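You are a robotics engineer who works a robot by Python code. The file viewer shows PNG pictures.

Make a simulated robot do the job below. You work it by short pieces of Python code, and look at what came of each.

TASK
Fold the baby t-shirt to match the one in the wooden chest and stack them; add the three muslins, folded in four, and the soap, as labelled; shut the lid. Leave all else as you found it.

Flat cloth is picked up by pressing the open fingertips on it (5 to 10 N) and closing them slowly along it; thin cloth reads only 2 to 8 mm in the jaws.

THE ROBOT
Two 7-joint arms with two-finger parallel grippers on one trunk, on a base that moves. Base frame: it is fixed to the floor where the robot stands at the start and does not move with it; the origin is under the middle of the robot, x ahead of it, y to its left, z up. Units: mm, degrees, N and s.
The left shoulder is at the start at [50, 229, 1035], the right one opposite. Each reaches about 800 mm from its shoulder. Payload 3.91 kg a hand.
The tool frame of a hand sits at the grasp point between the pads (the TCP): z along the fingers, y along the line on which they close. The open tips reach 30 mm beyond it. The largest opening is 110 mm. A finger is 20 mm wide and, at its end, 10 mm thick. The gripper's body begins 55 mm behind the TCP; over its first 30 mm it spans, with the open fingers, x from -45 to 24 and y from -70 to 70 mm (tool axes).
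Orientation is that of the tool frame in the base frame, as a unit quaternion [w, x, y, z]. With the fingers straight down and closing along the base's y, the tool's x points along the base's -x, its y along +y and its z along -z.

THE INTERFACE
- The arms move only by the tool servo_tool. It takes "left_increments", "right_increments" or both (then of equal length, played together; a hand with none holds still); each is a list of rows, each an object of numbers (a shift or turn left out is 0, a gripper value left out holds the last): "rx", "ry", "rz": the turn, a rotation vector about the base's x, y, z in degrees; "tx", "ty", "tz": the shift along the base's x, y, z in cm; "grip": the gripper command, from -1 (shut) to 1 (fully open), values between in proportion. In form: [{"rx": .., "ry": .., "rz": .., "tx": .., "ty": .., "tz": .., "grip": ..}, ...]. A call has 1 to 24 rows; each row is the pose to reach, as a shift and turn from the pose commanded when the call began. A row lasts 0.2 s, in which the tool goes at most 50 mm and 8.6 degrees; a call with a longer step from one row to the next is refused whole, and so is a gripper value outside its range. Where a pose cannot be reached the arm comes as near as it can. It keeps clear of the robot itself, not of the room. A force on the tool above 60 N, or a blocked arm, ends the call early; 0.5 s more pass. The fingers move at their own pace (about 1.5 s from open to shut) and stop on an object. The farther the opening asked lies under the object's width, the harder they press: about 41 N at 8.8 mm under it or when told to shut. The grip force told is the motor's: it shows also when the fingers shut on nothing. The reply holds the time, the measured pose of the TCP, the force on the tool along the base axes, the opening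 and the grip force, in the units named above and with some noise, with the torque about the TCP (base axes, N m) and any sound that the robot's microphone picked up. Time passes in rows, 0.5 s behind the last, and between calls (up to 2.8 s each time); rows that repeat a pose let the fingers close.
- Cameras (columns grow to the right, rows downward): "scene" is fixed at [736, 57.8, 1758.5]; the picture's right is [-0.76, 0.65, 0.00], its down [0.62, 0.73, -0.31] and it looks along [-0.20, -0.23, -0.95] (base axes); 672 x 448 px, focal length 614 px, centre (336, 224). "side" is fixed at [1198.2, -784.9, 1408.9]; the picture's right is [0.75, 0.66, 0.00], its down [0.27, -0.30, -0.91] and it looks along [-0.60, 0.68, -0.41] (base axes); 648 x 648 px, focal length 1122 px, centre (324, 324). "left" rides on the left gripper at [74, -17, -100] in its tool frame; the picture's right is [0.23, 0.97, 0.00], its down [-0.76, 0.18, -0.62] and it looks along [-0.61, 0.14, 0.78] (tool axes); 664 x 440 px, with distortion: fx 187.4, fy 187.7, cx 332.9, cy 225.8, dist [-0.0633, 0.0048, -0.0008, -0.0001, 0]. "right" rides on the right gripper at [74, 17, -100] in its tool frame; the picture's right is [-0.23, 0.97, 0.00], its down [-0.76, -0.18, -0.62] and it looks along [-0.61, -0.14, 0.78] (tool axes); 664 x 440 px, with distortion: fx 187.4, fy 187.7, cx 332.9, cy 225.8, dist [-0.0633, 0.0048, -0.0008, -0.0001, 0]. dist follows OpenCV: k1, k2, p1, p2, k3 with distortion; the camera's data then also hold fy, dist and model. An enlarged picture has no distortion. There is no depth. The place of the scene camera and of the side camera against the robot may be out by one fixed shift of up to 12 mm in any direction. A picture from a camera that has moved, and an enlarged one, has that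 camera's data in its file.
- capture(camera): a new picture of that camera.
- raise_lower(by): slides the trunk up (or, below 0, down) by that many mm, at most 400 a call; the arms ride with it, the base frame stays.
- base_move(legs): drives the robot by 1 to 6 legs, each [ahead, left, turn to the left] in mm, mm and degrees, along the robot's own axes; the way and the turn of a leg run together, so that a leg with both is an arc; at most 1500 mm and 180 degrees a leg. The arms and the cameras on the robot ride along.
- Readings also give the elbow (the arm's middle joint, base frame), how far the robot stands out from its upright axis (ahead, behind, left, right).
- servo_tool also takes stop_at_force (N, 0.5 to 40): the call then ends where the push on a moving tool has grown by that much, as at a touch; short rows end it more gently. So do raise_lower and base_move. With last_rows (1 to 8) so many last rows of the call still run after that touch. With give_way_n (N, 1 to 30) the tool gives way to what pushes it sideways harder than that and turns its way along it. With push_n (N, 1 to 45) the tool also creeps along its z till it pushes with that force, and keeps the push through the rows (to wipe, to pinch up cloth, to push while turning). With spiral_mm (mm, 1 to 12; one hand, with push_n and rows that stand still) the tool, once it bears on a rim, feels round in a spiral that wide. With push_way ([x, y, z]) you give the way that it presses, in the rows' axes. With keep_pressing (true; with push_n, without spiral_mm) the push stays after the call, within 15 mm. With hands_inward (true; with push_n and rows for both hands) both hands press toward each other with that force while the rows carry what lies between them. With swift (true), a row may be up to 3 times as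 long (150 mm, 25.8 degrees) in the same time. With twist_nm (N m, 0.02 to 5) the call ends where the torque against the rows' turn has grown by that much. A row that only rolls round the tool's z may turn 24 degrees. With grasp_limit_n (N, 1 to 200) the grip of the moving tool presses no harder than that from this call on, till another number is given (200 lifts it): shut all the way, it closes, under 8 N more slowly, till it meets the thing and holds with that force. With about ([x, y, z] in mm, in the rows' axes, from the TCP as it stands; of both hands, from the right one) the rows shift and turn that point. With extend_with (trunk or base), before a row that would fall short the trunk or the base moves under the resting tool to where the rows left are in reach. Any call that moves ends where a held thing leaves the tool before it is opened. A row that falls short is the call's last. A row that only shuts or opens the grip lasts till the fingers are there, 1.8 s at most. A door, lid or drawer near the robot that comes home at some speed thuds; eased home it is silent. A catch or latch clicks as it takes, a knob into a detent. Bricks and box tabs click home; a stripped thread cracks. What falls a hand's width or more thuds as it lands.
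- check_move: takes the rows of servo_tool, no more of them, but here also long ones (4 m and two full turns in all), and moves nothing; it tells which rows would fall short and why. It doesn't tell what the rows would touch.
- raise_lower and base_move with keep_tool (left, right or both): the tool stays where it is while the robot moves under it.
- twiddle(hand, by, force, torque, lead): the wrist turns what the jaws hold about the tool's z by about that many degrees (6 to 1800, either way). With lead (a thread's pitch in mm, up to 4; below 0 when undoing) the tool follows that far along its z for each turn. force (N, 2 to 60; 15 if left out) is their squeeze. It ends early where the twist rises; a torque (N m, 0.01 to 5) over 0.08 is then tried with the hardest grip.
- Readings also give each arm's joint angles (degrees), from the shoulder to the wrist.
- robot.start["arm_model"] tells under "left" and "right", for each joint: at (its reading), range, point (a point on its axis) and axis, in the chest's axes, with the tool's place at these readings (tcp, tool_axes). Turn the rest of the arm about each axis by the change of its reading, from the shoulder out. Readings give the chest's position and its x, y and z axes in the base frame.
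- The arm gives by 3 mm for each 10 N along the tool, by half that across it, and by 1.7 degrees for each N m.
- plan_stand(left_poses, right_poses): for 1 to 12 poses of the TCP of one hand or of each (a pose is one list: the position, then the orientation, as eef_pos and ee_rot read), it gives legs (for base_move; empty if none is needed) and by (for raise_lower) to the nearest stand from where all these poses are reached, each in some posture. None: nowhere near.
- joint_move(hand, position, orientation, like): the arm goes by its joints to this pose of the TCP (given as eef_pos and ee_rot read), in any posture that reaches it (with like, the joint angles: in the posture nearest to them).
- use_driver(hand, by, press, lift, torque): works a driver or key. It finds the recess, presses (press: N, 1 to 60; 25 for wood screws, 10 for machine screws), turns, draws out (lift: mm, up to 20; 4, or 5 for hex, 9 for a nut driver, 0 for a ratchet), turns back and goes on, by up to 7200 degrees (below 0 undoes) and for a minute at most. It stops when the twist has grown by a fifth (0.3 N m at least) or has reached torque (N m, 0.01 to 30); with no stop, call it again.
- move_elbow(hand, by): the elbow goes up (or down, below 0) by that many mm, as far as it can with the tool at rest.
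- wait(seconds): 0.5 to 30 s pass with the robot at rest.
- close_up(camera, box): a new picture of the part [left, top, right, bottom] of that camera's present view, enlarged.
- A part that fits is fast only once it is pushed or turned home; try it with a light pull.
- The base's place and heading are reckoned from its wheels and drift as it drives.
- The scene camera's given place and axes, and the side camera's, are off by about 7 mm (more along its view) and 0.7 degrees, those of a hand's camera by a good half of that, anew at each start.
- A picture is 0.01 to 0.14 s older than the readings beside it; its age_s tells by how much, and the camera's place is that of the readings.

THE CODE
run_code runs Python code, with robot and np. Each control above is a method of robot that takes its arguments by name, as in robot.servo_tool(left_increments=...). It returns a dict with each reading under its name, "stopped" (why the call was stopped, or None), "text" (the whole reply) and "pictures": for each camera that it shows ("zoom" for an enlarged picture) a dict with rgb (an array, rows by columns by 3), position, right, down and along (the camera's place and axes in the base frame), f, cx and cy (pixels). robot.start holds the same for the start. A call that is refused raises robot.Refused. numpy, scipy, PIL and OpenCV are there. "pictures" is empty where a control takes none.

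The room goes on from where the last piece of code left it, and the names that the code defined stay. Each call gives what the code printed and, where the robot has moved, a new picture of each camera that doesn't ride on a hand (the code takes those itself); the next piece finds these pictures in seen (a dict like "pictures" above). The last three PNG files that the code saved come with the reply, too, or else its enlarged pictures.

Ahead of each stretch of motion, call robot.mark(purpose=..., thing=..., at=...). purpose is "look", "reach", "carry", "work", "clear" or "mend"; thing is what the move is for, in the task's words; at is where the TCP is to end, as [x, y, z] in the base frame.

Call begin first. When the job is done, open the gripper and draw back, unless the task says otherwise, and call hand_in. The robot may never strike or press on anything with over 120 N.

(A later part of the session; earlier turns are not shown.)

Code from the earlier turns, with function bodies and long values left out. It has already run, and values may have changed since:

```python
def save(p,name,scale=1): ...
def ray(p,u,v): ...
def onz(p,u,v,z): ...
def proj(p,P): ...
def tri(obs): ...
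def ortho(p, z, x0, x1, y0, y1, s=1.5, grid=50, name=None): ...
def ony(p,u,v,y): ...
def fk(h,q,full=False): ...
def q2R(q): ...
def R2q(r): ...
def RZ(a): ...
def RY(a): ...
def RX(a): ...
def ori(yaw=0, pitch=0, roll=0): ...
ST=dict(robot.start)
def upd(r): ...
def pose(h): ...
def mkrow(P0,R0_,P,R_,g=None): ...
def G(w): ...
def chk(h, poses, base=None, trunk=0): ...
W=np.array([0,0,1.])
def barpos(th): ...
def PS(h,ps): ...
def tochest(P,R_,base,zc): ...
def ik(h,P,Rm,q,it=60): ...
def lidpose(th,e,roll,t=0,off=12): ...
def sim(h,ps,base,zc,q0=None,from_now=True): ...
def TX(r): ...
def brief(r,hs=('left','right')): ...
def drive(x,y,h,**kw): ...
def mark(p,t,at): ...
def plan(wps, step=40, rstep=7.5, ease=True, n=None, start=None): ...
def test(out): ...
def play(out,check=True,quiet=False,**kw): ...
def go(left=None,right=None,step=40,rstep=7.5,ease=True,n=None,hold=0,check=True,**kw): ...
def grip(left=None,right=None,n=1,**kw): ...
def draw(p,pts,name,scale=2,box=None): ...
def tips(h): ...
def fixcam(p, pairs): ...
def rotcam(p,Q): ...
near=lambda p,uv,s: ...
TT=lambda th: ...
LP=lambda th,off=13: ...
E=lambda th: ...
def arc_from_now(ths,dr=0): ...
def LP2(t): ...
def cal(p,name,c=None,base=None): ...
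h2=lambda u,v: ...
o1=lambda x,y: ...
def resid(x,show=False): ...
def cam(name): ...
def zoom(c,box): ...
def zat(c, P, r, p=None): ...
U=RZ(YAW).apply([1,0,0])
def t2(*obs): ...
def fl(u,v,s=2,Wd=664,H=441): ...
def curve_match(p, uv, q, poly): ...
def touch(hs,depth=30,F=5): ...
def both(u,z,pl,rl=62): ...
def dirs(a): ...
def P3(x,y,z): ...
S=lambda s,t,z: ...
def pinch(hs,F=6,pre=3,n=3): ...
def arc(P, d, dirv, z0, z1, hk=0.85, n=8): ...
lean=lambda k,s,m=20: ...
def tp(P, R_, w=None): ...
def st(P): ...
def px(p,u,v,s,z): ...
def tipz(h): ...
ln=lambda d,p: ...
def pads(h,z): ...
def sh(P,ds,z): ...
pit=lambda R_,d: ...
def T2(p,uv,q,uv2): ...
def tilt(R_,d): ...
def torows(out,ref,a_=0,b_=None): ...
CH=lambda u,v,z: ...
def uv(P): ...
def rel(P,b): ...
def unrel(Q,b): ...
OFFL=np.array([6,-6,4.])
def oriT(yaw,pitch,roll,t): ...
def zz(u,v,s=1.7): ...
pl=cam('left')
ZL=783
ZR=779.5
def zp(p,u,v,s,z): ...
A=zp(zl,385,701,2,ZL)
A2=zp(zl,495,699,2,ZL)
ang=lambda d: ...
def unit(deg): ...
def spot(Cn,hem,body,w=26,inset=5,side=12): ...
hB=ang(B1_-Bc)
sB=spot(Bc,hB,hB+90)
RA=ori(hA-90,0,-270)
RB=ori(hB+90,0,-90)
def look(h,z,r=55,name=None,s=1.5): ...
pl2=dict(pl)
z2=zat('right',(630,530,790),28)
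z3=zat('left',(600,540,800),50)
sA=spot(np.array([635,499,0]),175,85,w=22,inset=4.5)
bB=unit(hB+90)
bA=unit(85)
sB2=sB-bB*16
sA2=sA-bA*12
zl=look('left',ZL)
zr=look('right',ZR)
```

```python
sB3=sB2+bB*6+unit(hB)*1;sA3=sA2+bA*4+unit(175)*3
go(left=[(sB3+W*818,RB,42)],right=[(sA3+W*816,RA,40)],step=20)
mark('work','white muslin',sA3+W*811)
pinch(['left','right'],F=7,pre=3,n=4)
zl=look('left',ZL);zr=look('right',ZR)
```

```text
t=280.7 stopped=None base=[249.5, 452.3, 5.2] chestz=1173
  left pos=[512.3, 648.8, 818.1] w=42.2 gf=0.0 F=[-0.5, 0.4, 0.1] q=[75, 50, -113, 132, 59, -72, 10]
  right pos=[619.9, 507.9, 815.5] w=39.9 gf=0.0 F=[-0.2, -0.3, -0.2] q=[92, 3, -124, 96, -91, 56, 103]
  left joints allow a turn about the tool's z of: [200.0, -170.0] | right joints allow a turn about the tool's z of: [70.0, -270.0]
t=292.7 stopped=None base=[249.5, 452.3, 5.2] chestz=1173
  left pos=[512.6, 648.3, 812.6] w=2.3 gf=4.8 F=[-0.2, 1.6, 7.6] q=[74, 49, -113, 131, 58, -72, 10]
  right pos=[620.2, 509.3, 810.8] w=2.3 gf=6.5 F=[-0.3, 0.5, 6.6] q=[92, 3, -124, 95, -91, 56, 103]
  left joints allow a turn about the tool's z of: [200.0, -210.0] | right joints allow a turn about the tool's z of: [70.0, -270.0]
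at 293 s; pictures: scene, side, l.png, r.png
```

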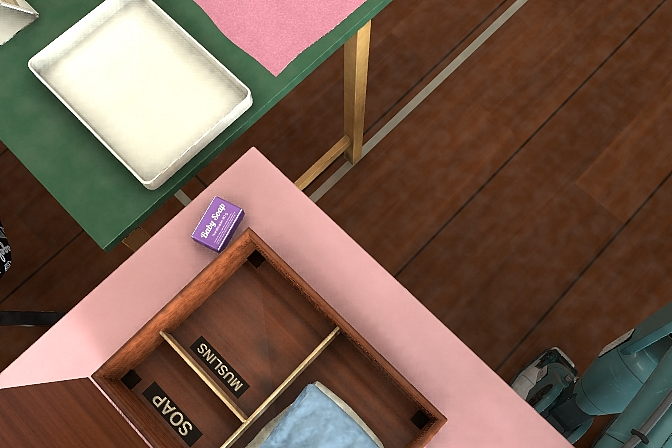

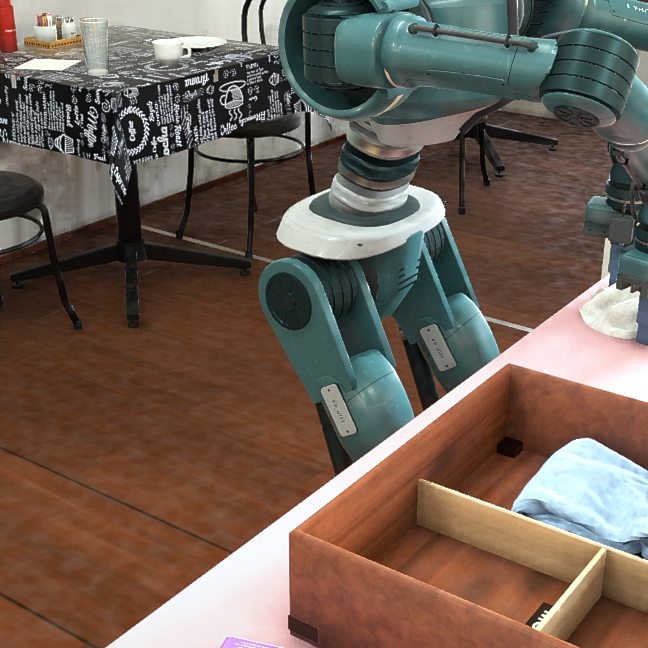

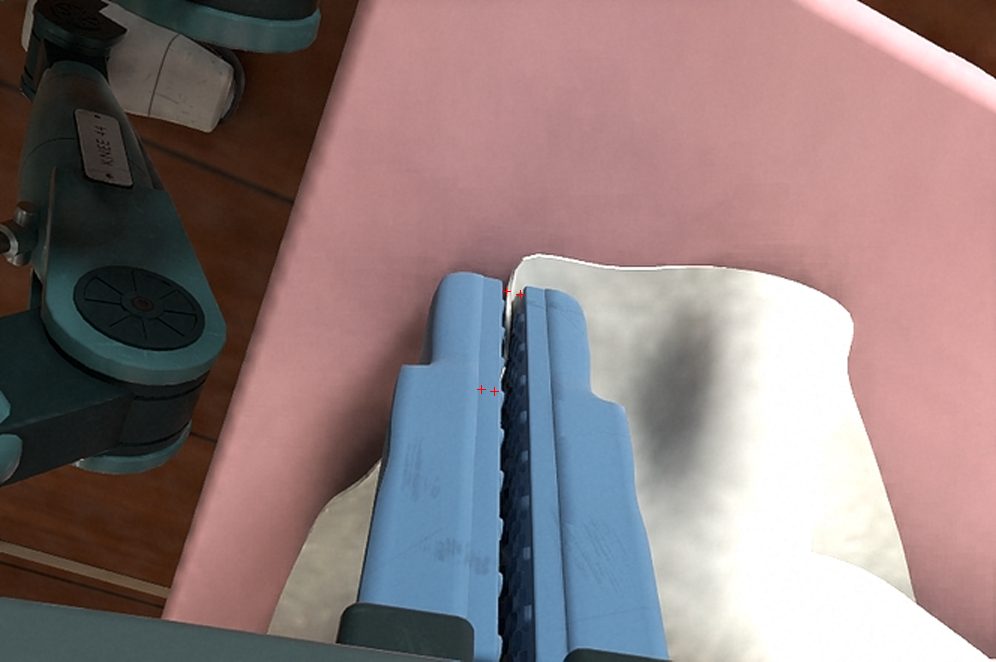

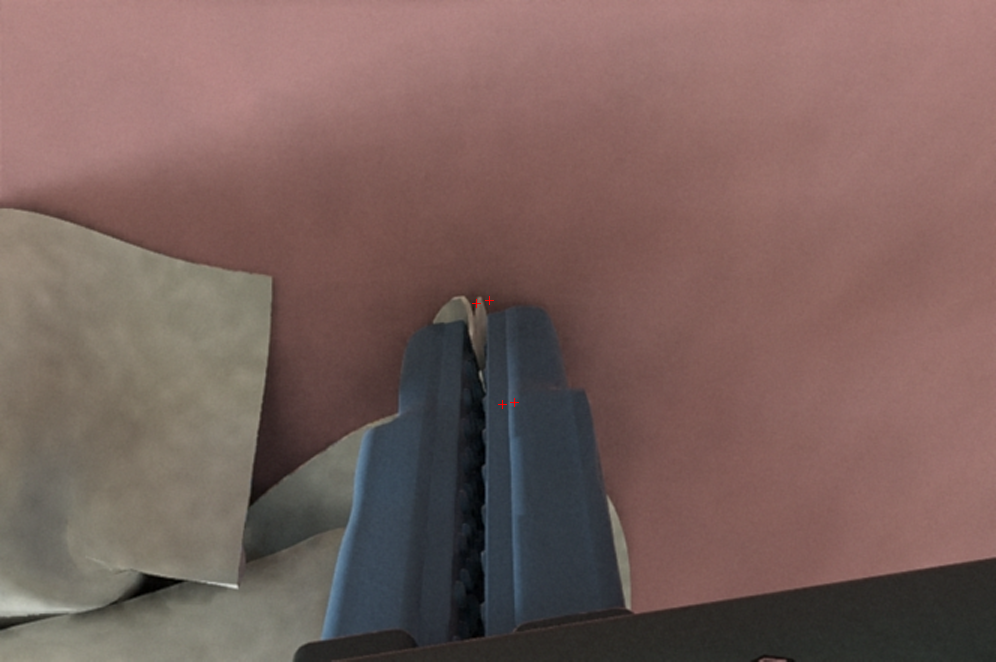

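```python
RLm=lambda p: ori(5.6,p,-90);RRm=lambda p: ori(5.6,p,-270)
def two(u,vc,half,z,p=0,w=None):
    return tp(CH(u,vc+half,z)+OFFL,RLm(p),w),tp(CH(u,vc-half,z),RRm(p),w)
l3,r3=two(-20,250,112,1120,15)
mark('work','white muslin',r3[0])
Lw=[(sB3+W*870+np.array([8,-5,0]),RB),(np.array([548,590,1010.]),ori(10,8,-90)),l3]
Rw=[(sA3+W*866+np.array([0,-8,0]),ori(75,0,-270)),(np.array([610,405,1006.]),ori(35,8,-270)),r3]
go(left=Lw,right=Rw,step=35)
pl=cam('left');pr=cam('right');save(pl,'l.png',2);save(pr,'r.png',2)
save(zat('side',CH(-20,250,950),190),'sd.png',1.3)
```

```text
t=295.7 stopped=None base=[249.5, 452.3, 5.2] chestz=1173
  left pos=[568.9, 511.1, 1120.9] w=2.3 gf=5.8 F=[-0.5, 0.5, -0.3] q=[111, 21, -81, 123, 101, -96, 13]
  right pos=[584.2, 292.0, 1116.2] w=2.1 gf=6.7 F=[-0.2, -0.3, 0.1] q=[142, 56, -114, 139, -70, 81, 166]
  left joints allow a turn about the tool's z of: [180.0, -160.0] | right joints allow a turn about the tool's z of: [10.0, -340.0]
at 297 s; pictures: scene, side, l.png, r.png, sd.png
```

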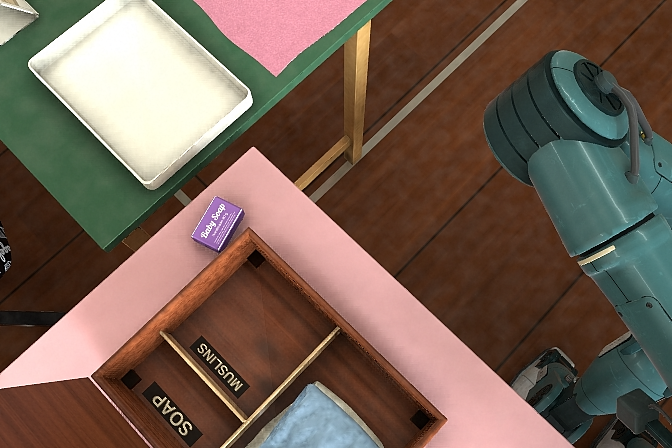

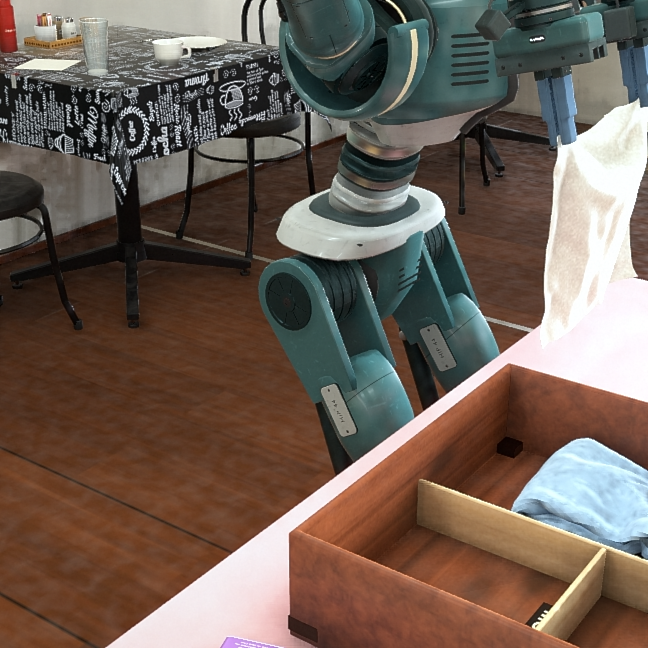

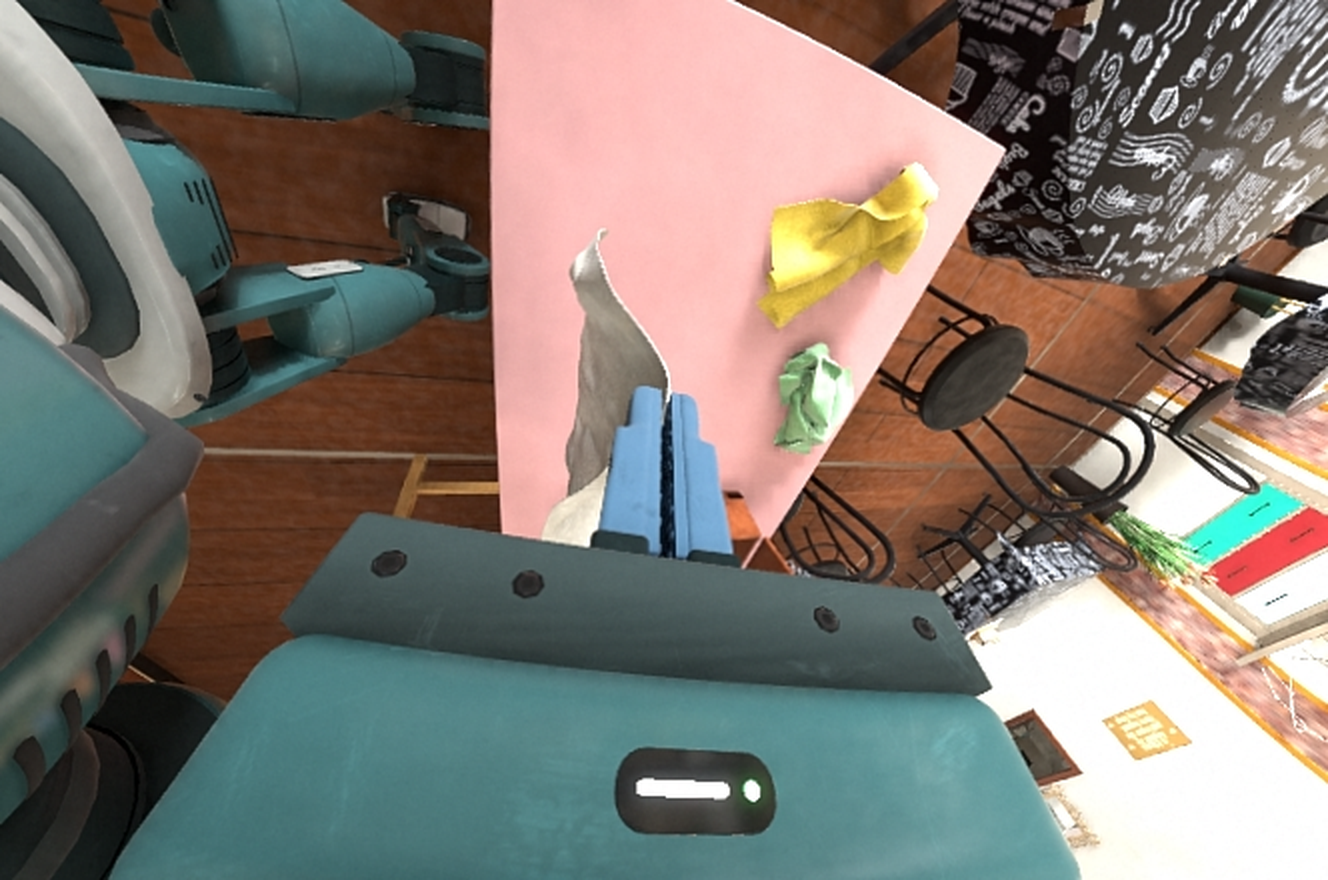

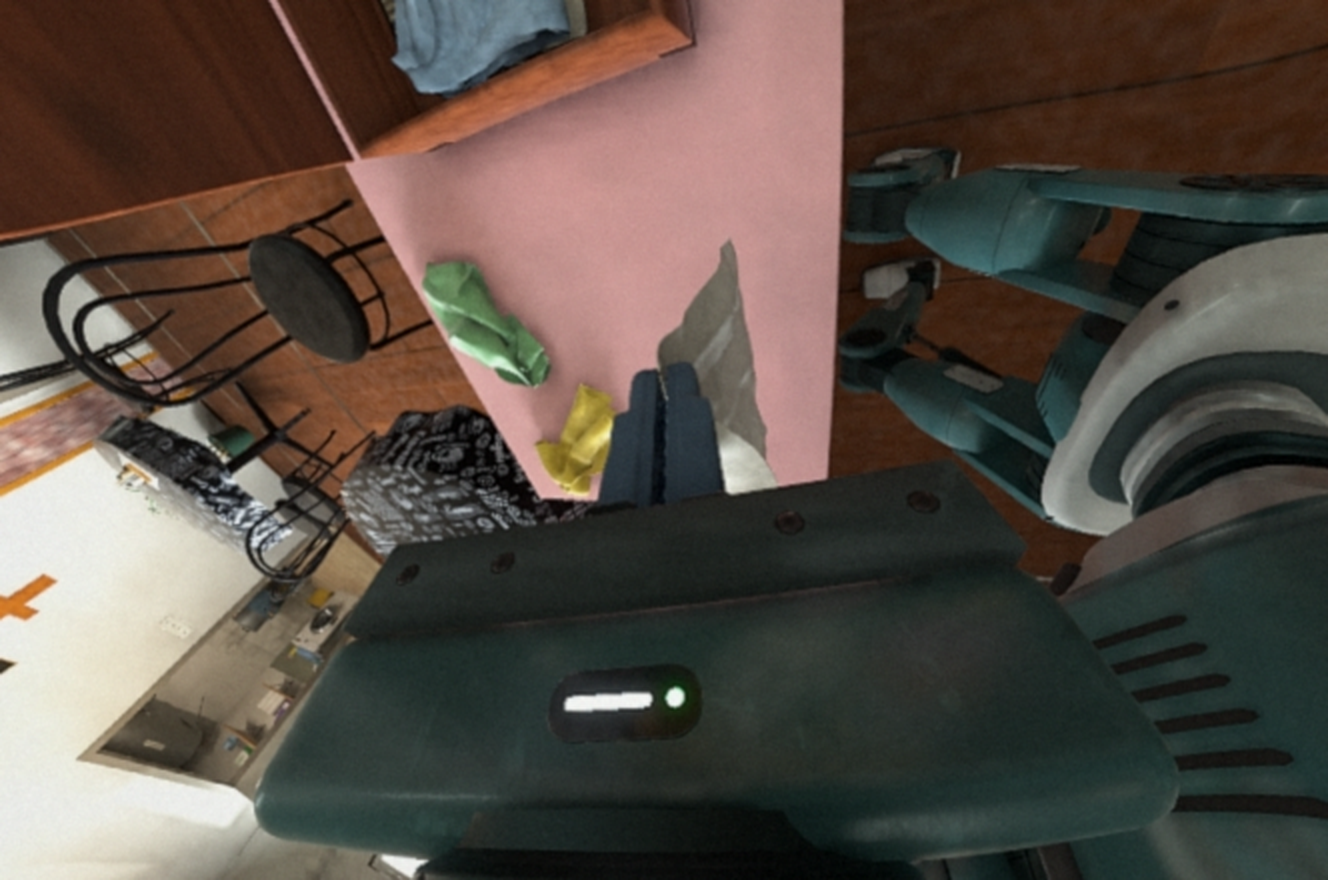

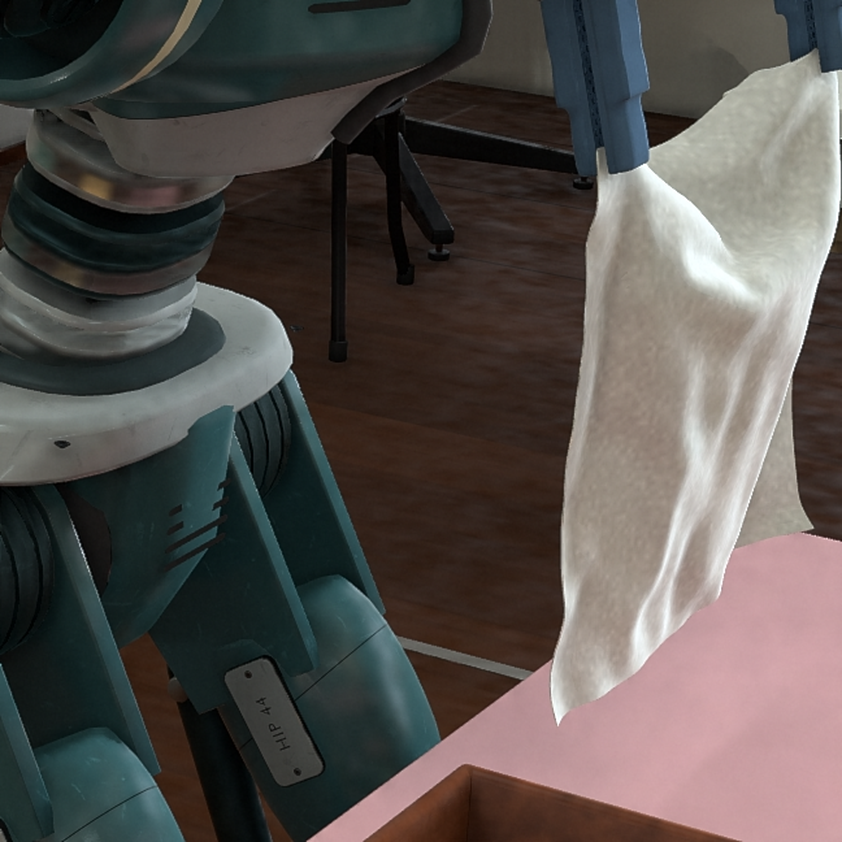

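```python
zs=zat('side',CH(-20,250,950),190)
pl2=dict(pl);pl2['position']=pl['position']-OFFL
bR=tri([(zs,*zz(558,724,1.3)),(pr,*h2(728,238))]);bL=tri([(zs,*zz(813,530,1.3)),(pl2,*h2(605,230))])
print(bR,bL,uv(bR[0]),uv(bL[0]),np.linalg.norm(bR[0]-bL[0]))
print(uv(tipz('right')-30*W),uv(tipz('left')-OFFL-30*W))
print(tri([(zs,*zz(600,152,1.3)),(pr,*h2(661,368))]))
```

```text
(array([597.9, 288.3, 847. ]), [1.7, 1.7]) (array([577.1, 547.7, 855.8]), [5.7, 5.7]) (-15, 131, 847) (-11, 392, 856) 260.3813357366461
(-21, 137, 1087) (-20, 362, 1088)
(array([ 592.6,  281.2, 1099.6]), [3.9, 3.9])
at 297 s; pictures: 567_zoom.png
```

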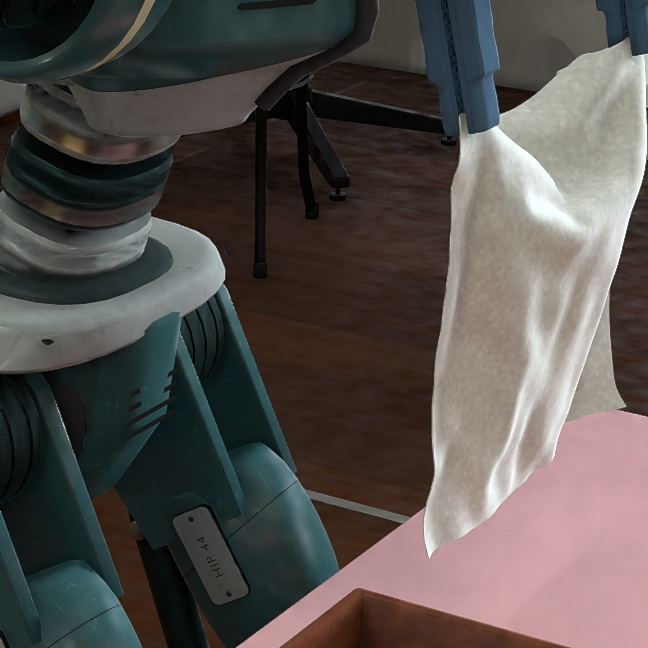

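```python
VC=252;HALF=121
def run2(path,vc,half,step=28,**kw):
    ws=[two(u,vc,half,z+30,p) for u,z,p in path]
    return go(left=[w[0] for w in ws],right=[w[1] for w in ws],step=step,**kw)
mark('work','white muslin',CH(10,VC-HALF,822))
run2([(-34,1045,13),(-28,1012,11),(15,980,8),(62,937,5),(106,892,2),(104,878,0),(72,864,0),(45,845,0)],VC,HALF)
pl=cam('left');pr=cam('right');save(pl,'l.png',2);save(pr,'r.png',2)
save(zat('side',CH(20,250,810),150),'sd.png',1.3)
```

```text
t=300.6 stopped=None base=[249.5, 452.3, 5.2] chestz=1173
  left pos=[639.7, 528.6, 878.1] w=2.3 gf=5.6 F=[-0.4, 0.9, -0.1] q=[84, 22, -102, 105, 80, -77, -5]
  right pos=[658.5, 294.2, 874.6] w=2.1 gf=6.9 F=[-0.1, -0.4, -0.3] q=[100, 45, -124, 116, -96, 63, 160]
  left joints allow a turn about the tool's z of: [160.0, -180.0] | right joints allow a turn about the tool's z of: [10.0, -330.0]
at 301 s; pictures: scene, side, l.png, r.png, sd.png
```

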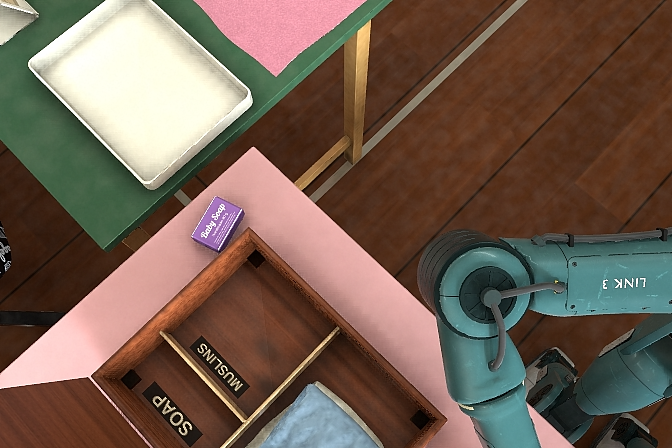

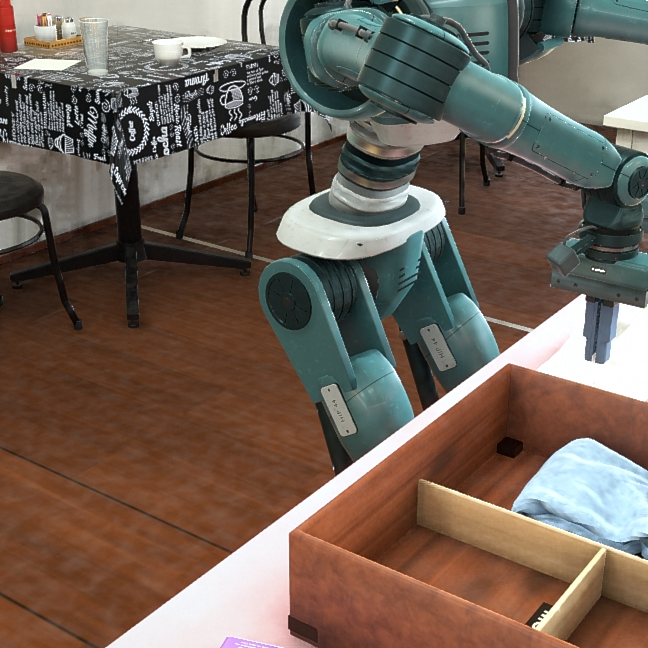

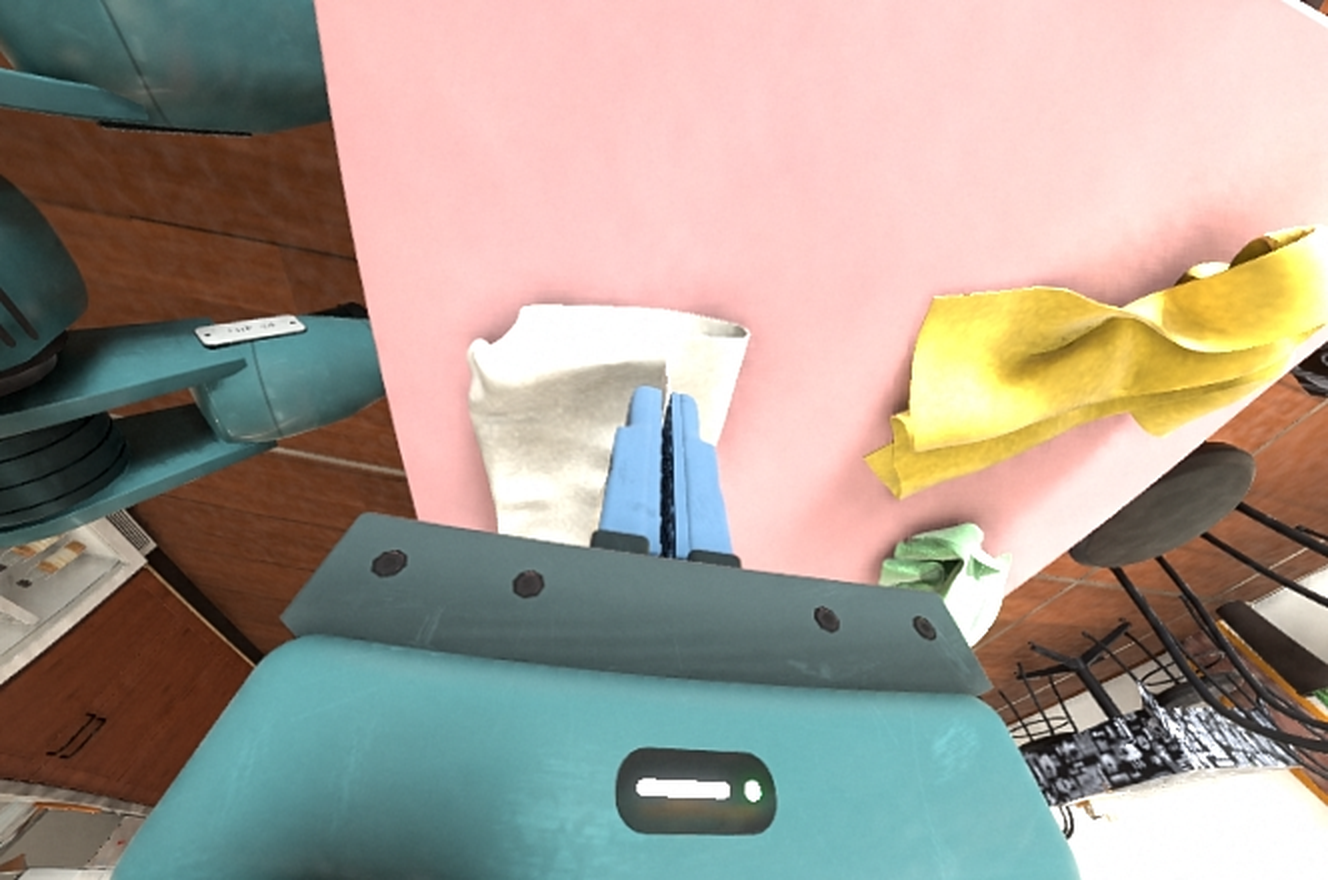

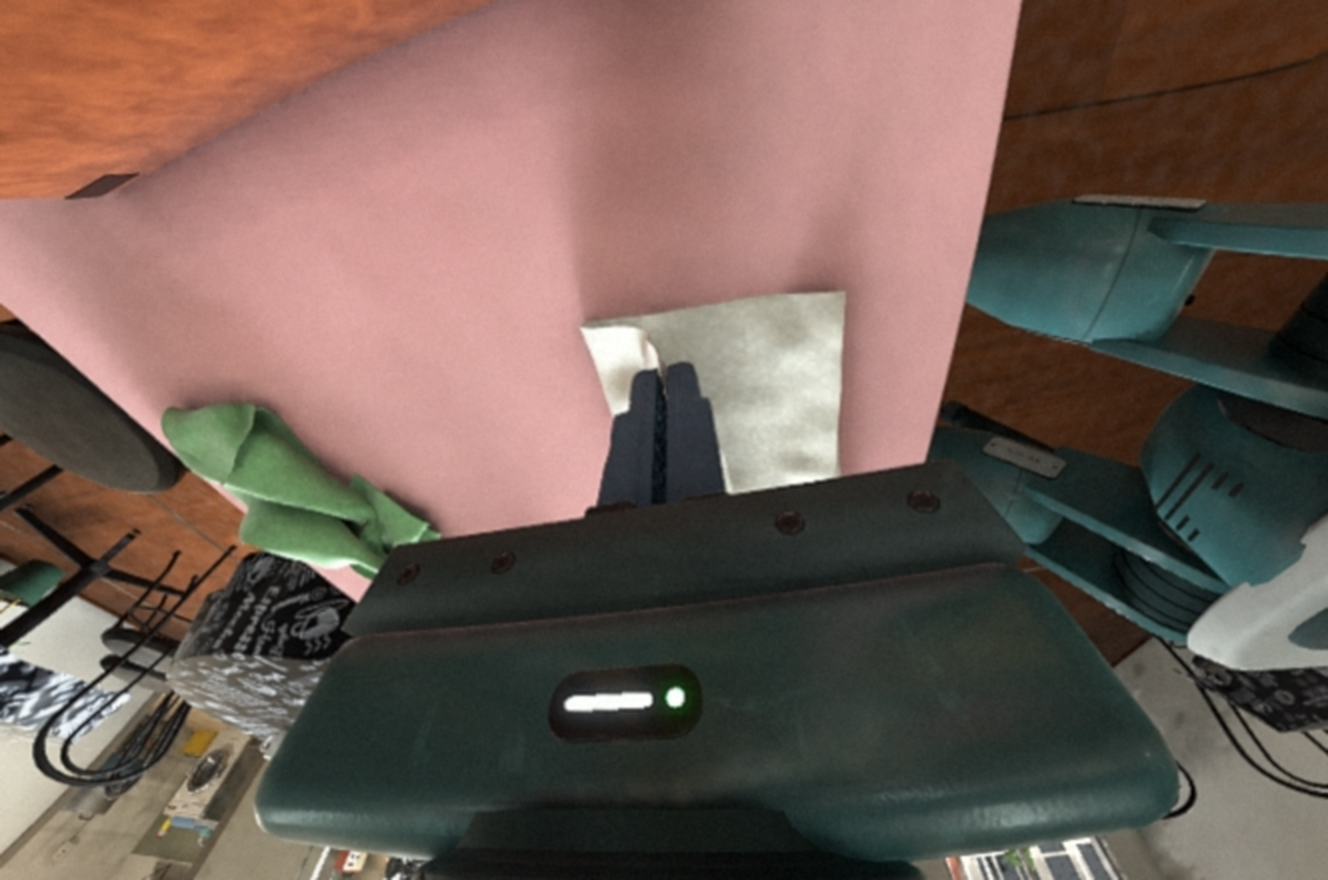

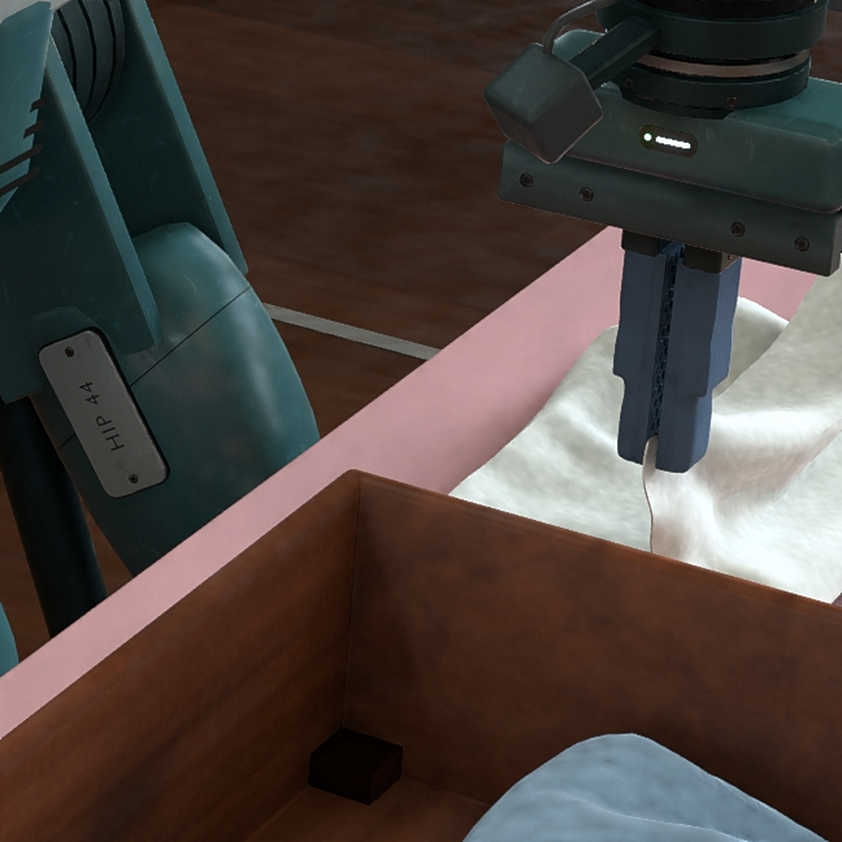

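```python
zl=zat('left',CH(30,360,790),95);save(zl,'zl.png',1.7)
zr=zat('right',CH(30,140,790),95);save(zr,'zr.png',1.7)
print('R corner',uv(px(pr,845,292,2,ZR)),'R fold',uv(px(pr,582,326,2,ZR+4)),'R hem',uv(px(pr,840,470,2,ZR)))
print('L pts',[uv(px(pl,u,v,2,ZL)-OFFL) for u,v in [(522,306),(490,343),(470,350),(498,530),(748,330)]])
```

```text
R corner (-47, 133, 780) R fold (89, 119, 784) R hem (-51, 257, 780)
L pts [(-28, 381, 779), (-45, 358, 779), (-56, 352, 779), (-48, 205, 779), (85, 394, 779)]
at 301 s; pictures: zl.png, zr.png
```

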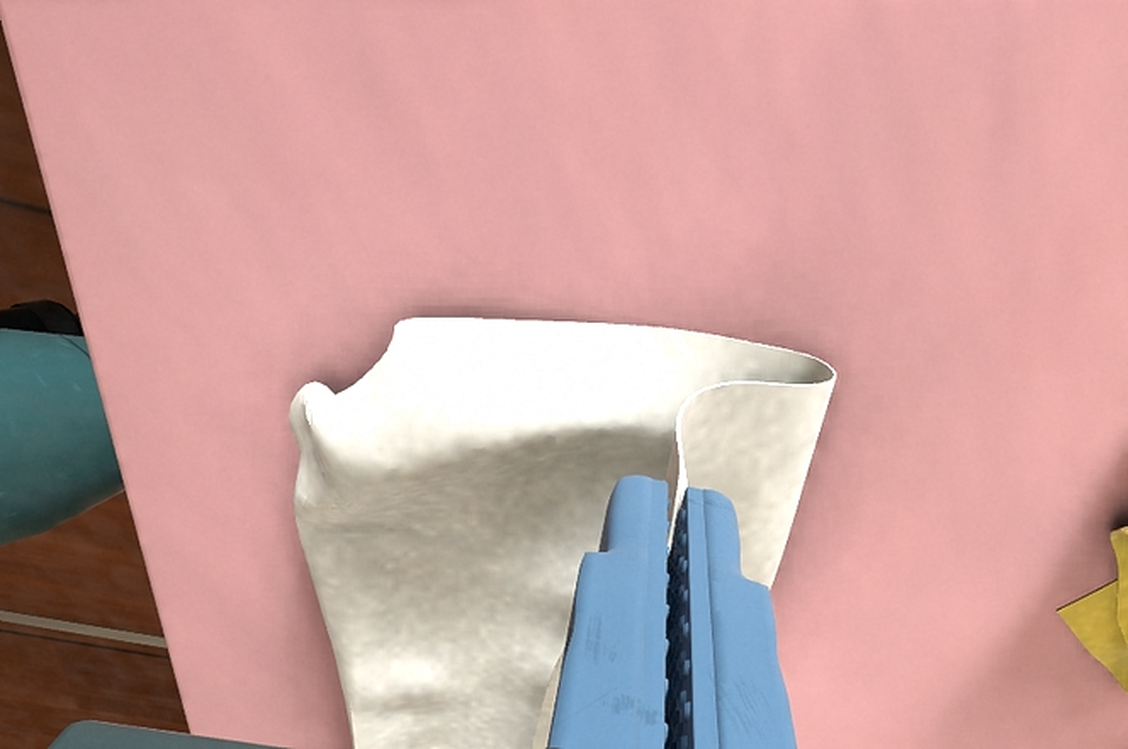

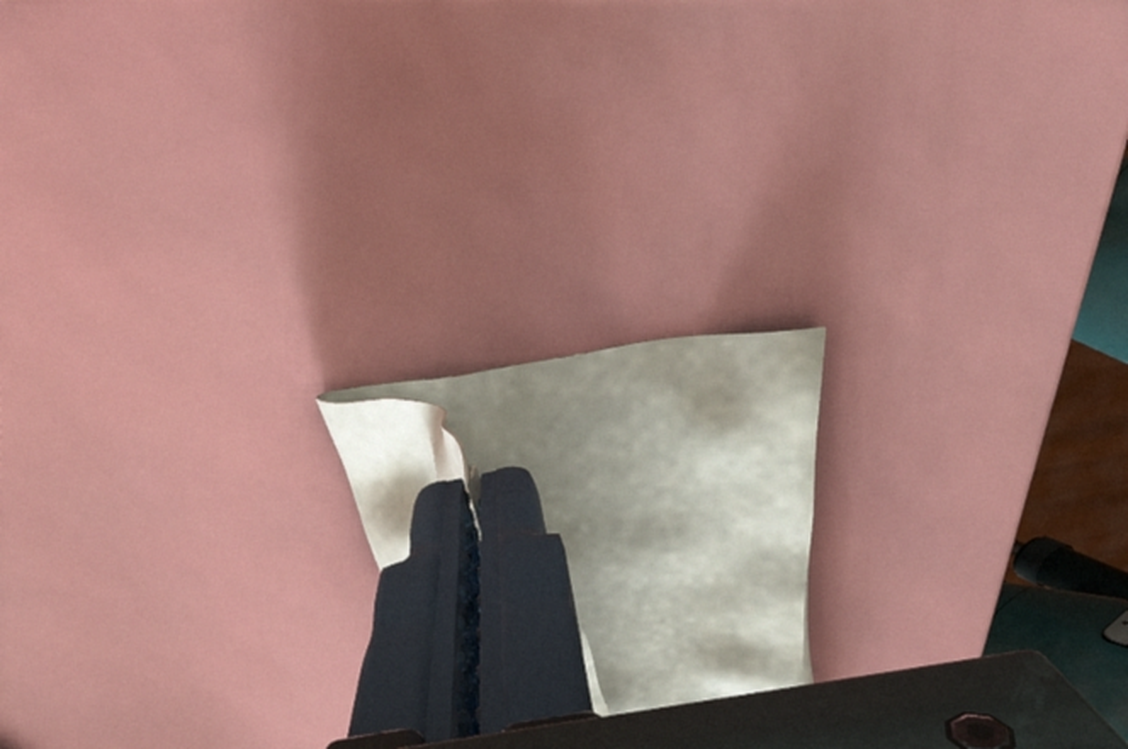

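```python
mark('mend','white muslin',CH(70,VC-HALF,880))
run2([(55,885,2),(10,965,8),(-40,1030,12),(-44,1022,12),(-10,1008,10),(25,998,8),(52,980,7),(98,937,4),(134,896,2),(132,880,0),(104,866,0)],VC,HALF)
zl=zat('left',CH(40,360,790),100);save(zl,'zl.png',1.7)
zr=zat('right',CH(40,140,790),100);save(zr,'zr.png',1.7)
```

```text
Traceback (most recent call last):
  File "code117", line 2, in <module>
    run2([(55,885,2),(10,965,8),(-40,1030,12),(-44,1022,12),(-10,1008,10),(25,998,8),(52,980,7),(98,937,4),(134,896,2),(132,880,0),(104,866,0)],VC,HALF)
    ~~~~^^^^^^^^^^^^^^^^^^^^^^^^^^^^^^^^^^^^^^^^^^^^^^^^^^^^^^^^^^^^^^^^^^^^^^^^^^^^^^^^^^^^^^^^^^^^^^^^^^^^^^^^^^^^^^^^^^^^^^^^^^^^^^^^^^^^^^^^^^^^^^^^
  File "code115", line 4, in run2
    return go(left=[w[0] for w in ws],right=[w[1] for w in ws],step=step,**kw)
  File "code11", line 55, in go
    return play(out,check,**kw)
  File "code11", line 40, in play
    if 'fall short' in t and 'no row' not in t.lower(): raise RuntimeError(t)
                                                        ^^^^^^^^^^^^^^^^^^^^^
RuntimeError: right hand would fall short: row 9 (row 9: joint 4, 7 at its end (1 is at the shoulder); short by 8.0 mm and 0.0 degrees; another posture of the arm reaches the last pose; with extend_with the robot looks for a place from which the rows are in reach)
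at 301 s; pictures: scene, side
```

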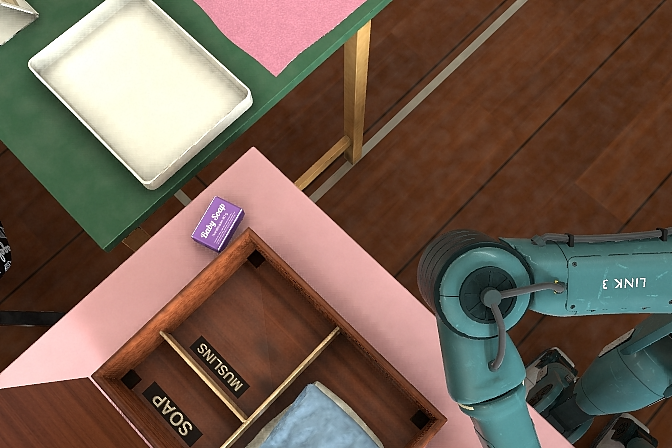

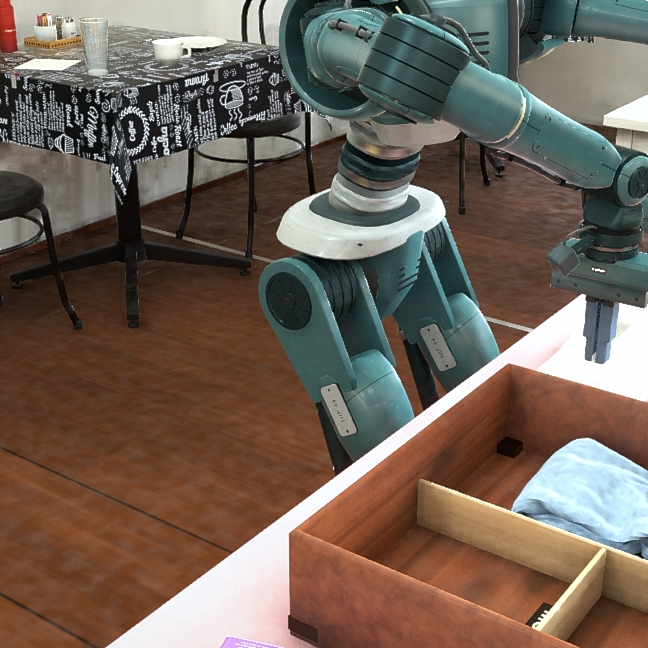

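```python
run2([(55,885,1),(14,965,2),(-30,1030,3),(-34,1022,3),(-4,1008,3),(28,998,3),(54,980,3),(99,937,2),(135,896,1),(133,880,0),(105,866,0)],VC,HALF)
zl=zat('left',CH(40,360,790),100);save(zl,'zl.png',1.7)
zr=zat('right',CH(40,140,790),100);save(zr,'zr.png',1.7)
```

```text
t=305.3 stopped=None base=[249.5, 452.3, 5.2] chestz=1173
  left pos=[700.7, 535.1, 899.6] w=2.3 gf=5.8 F=[-0.3, 0.5, -0.1] q=[85, 20, -98, 92, 84, -80, -17]
  right pos=[718.3, 299.5, 895.7] w=2.3 gf=6.2 F=[-0.1, -0.3, -0.3] q=[101, 42, -120, 104, -88, 66, 149]
  left joints allow a turn about the tool's z of: [150.0, -190.0] | right joints allow a turn about the tool's z of: [20.0, -320.0]
at 306 s; pictures: scene, side, zl.png, zr.png
```

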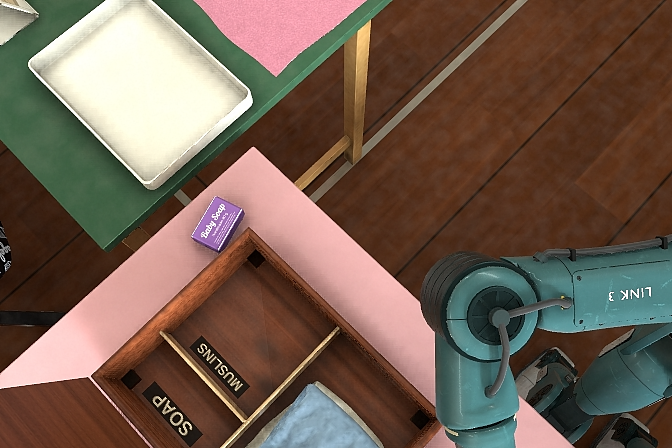

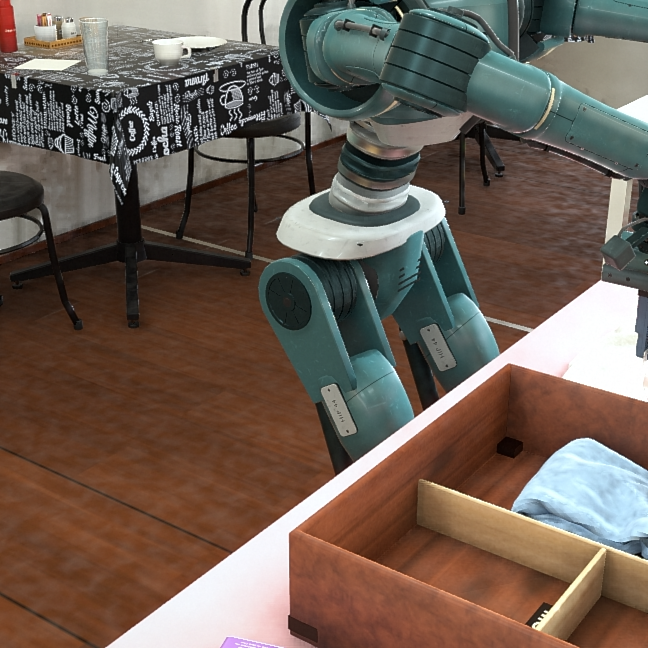

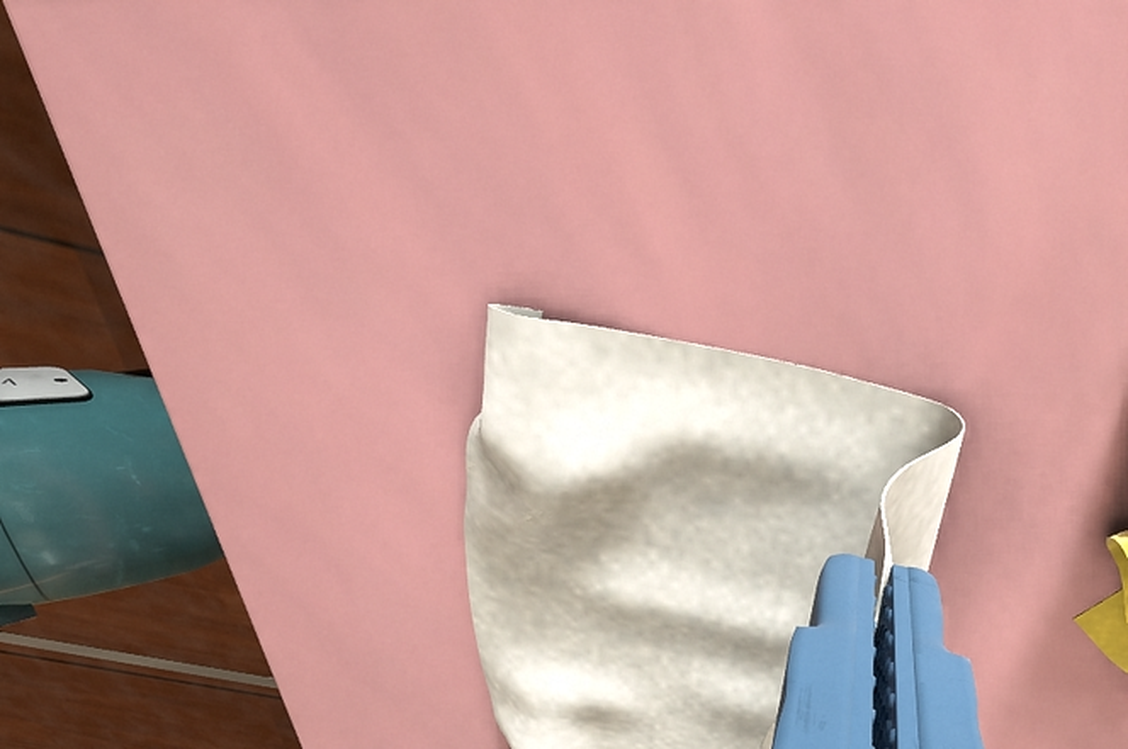

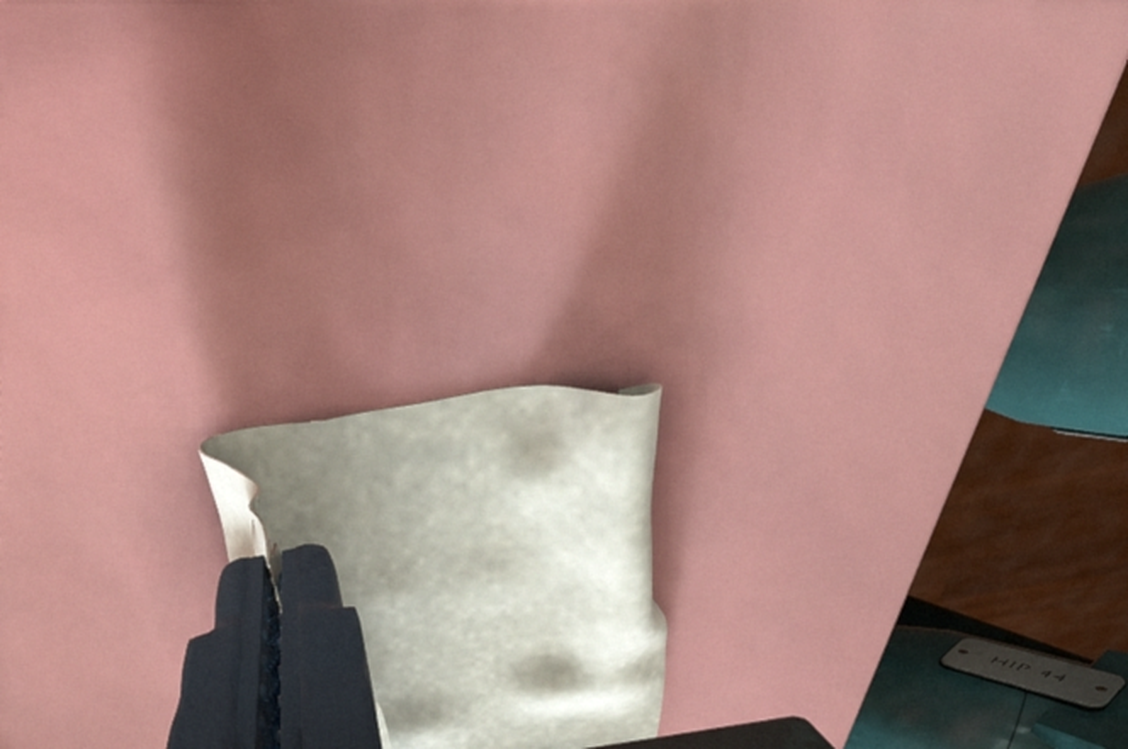

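```python
print('L',[uv(px(zl,u,v,1.7,ZL+2)-OFFL) for u,v in [(490,305),(542,312),(466,500),(500,735),(963,425)]])
print('R',[uv(px(zr,u,v,1.7,ZR+2)) for u,v in [(660,385),(620,390),(665,680),(202,447)]])
print('edge',uv(px(zr,1010,280,1.7,ZR)),uv(px(zr,870,630,1.7,ZR)),uv(px(zl,30,70,1.7,ZL)-OFFL),uv(px(zl,280,700,1.7,ZL)-OFFL))
print(ST['stands out'] if 'stands out' in ST else [k for k in ST if 'stand' in k])
B3=(150,400,5.6)
pth=[(-135,1040,5),(-135,975,5),(-40,950,3),(100,890,0),(20,830,0),(-30,790,0)]
for h,i in (('left',0),('right',1)):
    ps=[two(u,VC,HALF,z+30,p)[i][:2] for u,z,p in pth]
    print(h,[(round(e,1),round(m),np.round(q).astype(int).tolist()) for e,m,q in sim(h,ps,B3,1173)])
```

```text
L [(-7, 393, 781), (6, 395, 781), (-22, 332, 781), (-23, 224, 781), (129, 391, 781)]
R [(-10, 135, 782), (1, 134, 782), (-26, 253, 782), (130, 122, 782)]
edge (-102, 129, 780) (-101, 247, 780) (-106, 420, 779) (-109, 223, 779)
[510.0, 300.0, 380.0, 500.0]
left [(np.float64(0.0), 17, [109, 33, -89, 127, 104, -89, 5]), (np.float64(0.0), 14, [103, 32, -97, 130, 93, -84, 7]), (np.float64(0.0), 33, [98, 30, -99, 110, 92, -82, -11]), (np.float64(0.0), 34, [89, 16, -99, 67, 92, -81, -39]), (np.float64(0.0), 40, [83, 24, -102, 88, 84, -75, -24]), (np.float64(0.0), 43, [78, 26, -104, 97, 77, -72, -16])]
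right [(np.float64(0.3), 0, [126, 48, -108, 135, -71, 80, 172]), (np.float64(14.5), 0, [117, 47, -113, 138, -85, 75, 172]), (np.float64(0.0), 11, [108, 42, -112, 116, -85, 74, 161]), (np.float64(0.0), 36, [95, 26, -110, 75, -81, 74, 136]), (np.float64(0.0), 21, [90, 34, -113, 94, -92, 67, 151]), (np.float64(0.0), 13, [84, 37, -113, 103, -102, 66, 159])]
at 306 s; pictures: none, as the robot has not moved
```

```python
def two(u,vc,half,z,p=0,w=None,tw=0):
    return tp(CH(u,vc+half,z)+OFFL,RLm(p),w),tp(CH(u,vc-half,z),ori(5.6,p,-270+tw),w)
def run2(path,vc,half,step=28,**kw):
    ws=[two(q[0],vc,half,q[1]+30,q[2],None,q[3] if len(q)>3 else 0) for q in path]
    return go(left=[w[0] for w in ws],right=[w[1] for w in ws],step=step,**kw)
mark('mend','white muslin',CH(-140,VC-HALF,1005))
run2([(80,920,1,4),(20,1000,3,12),(-25,1055,3,18)],VC,HALF,step=35)
bx,by,bh=ST['robot x, y, heading']
drive(bx-115*U[0],by-115*U[1],5.6)
print(uv(tipz('right')))
run2([(-143,1010,3,18),(-143,972,3,18)],VC,HALF,step=30)
pl=cam('left');pr=cam('right');save(pl,'l.png',1.5);save(pr,'r.png',1.5)
save(zat('side',CH(-130,250,850),170),'sd.png',1.3)
```

```text
t=307.6 stopped=None base=[249.5, 452.3, 5.2] chestz=1172
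  left pos=[569.0, 521.2, 1090.1] w=2.3 gf=5.4 F=[-0.3, 0.3, -0.3] q=[106, 24, -83, 120, 106, -95, 8]
  right pos=[586.2, 286.4, 1085.1] w=2.3 gf=6.1 F=[-0.3, -0.3, -0.6] q=[128, 57, -108, 134, -68, 86, 145]
  left joints allow a turn about the tool's z of: [180.0, -210.0] | right joints allow a turn about the tool's z of: [30.0, -320.0]
t=309.2 stopped=None base=[148.1, 443.7, 5.4] chestz=1172
  left pos=[459.1, 511.6, 1089.6] w=2.3 gf=5.8 F=[-0.5, 0.3, 0.0] q=[105, 24, -83, 120, 106, -95, 8]
  right pos=[477.7, 277.0, 1085.3] w=2.3 gf=6.1 F=[-0.4, -0.3, -0.5] q=[128, 57, -108, 134, -68, 86, 145]
(-135, 132, 1085)
t=310.8 stopped=None base=[147.6, 443.6, 5.4] chestz=1172
  left pos=[451.6, 510.1, 1005.7] w=2.3 gf=5.6 F=[-0.3, 0.6, -0.2] q=[97, 24, -91, 125, 93, -88, 11]
  right pos=[469.2, 275.7, 1001.7] w=2.3 gf=5.6 F=[0.0, -0.4, -0.3] q=[117, 58, -114, 139, -84, 78, 150]
  left joints allow a turn about the tool's z of: [180.0, -160.0] | right joints allow a turn about the tool's z of: [20.0, -320.0]
at 312 s; pictures: scene, side, l.png, r.png, sd.png
```

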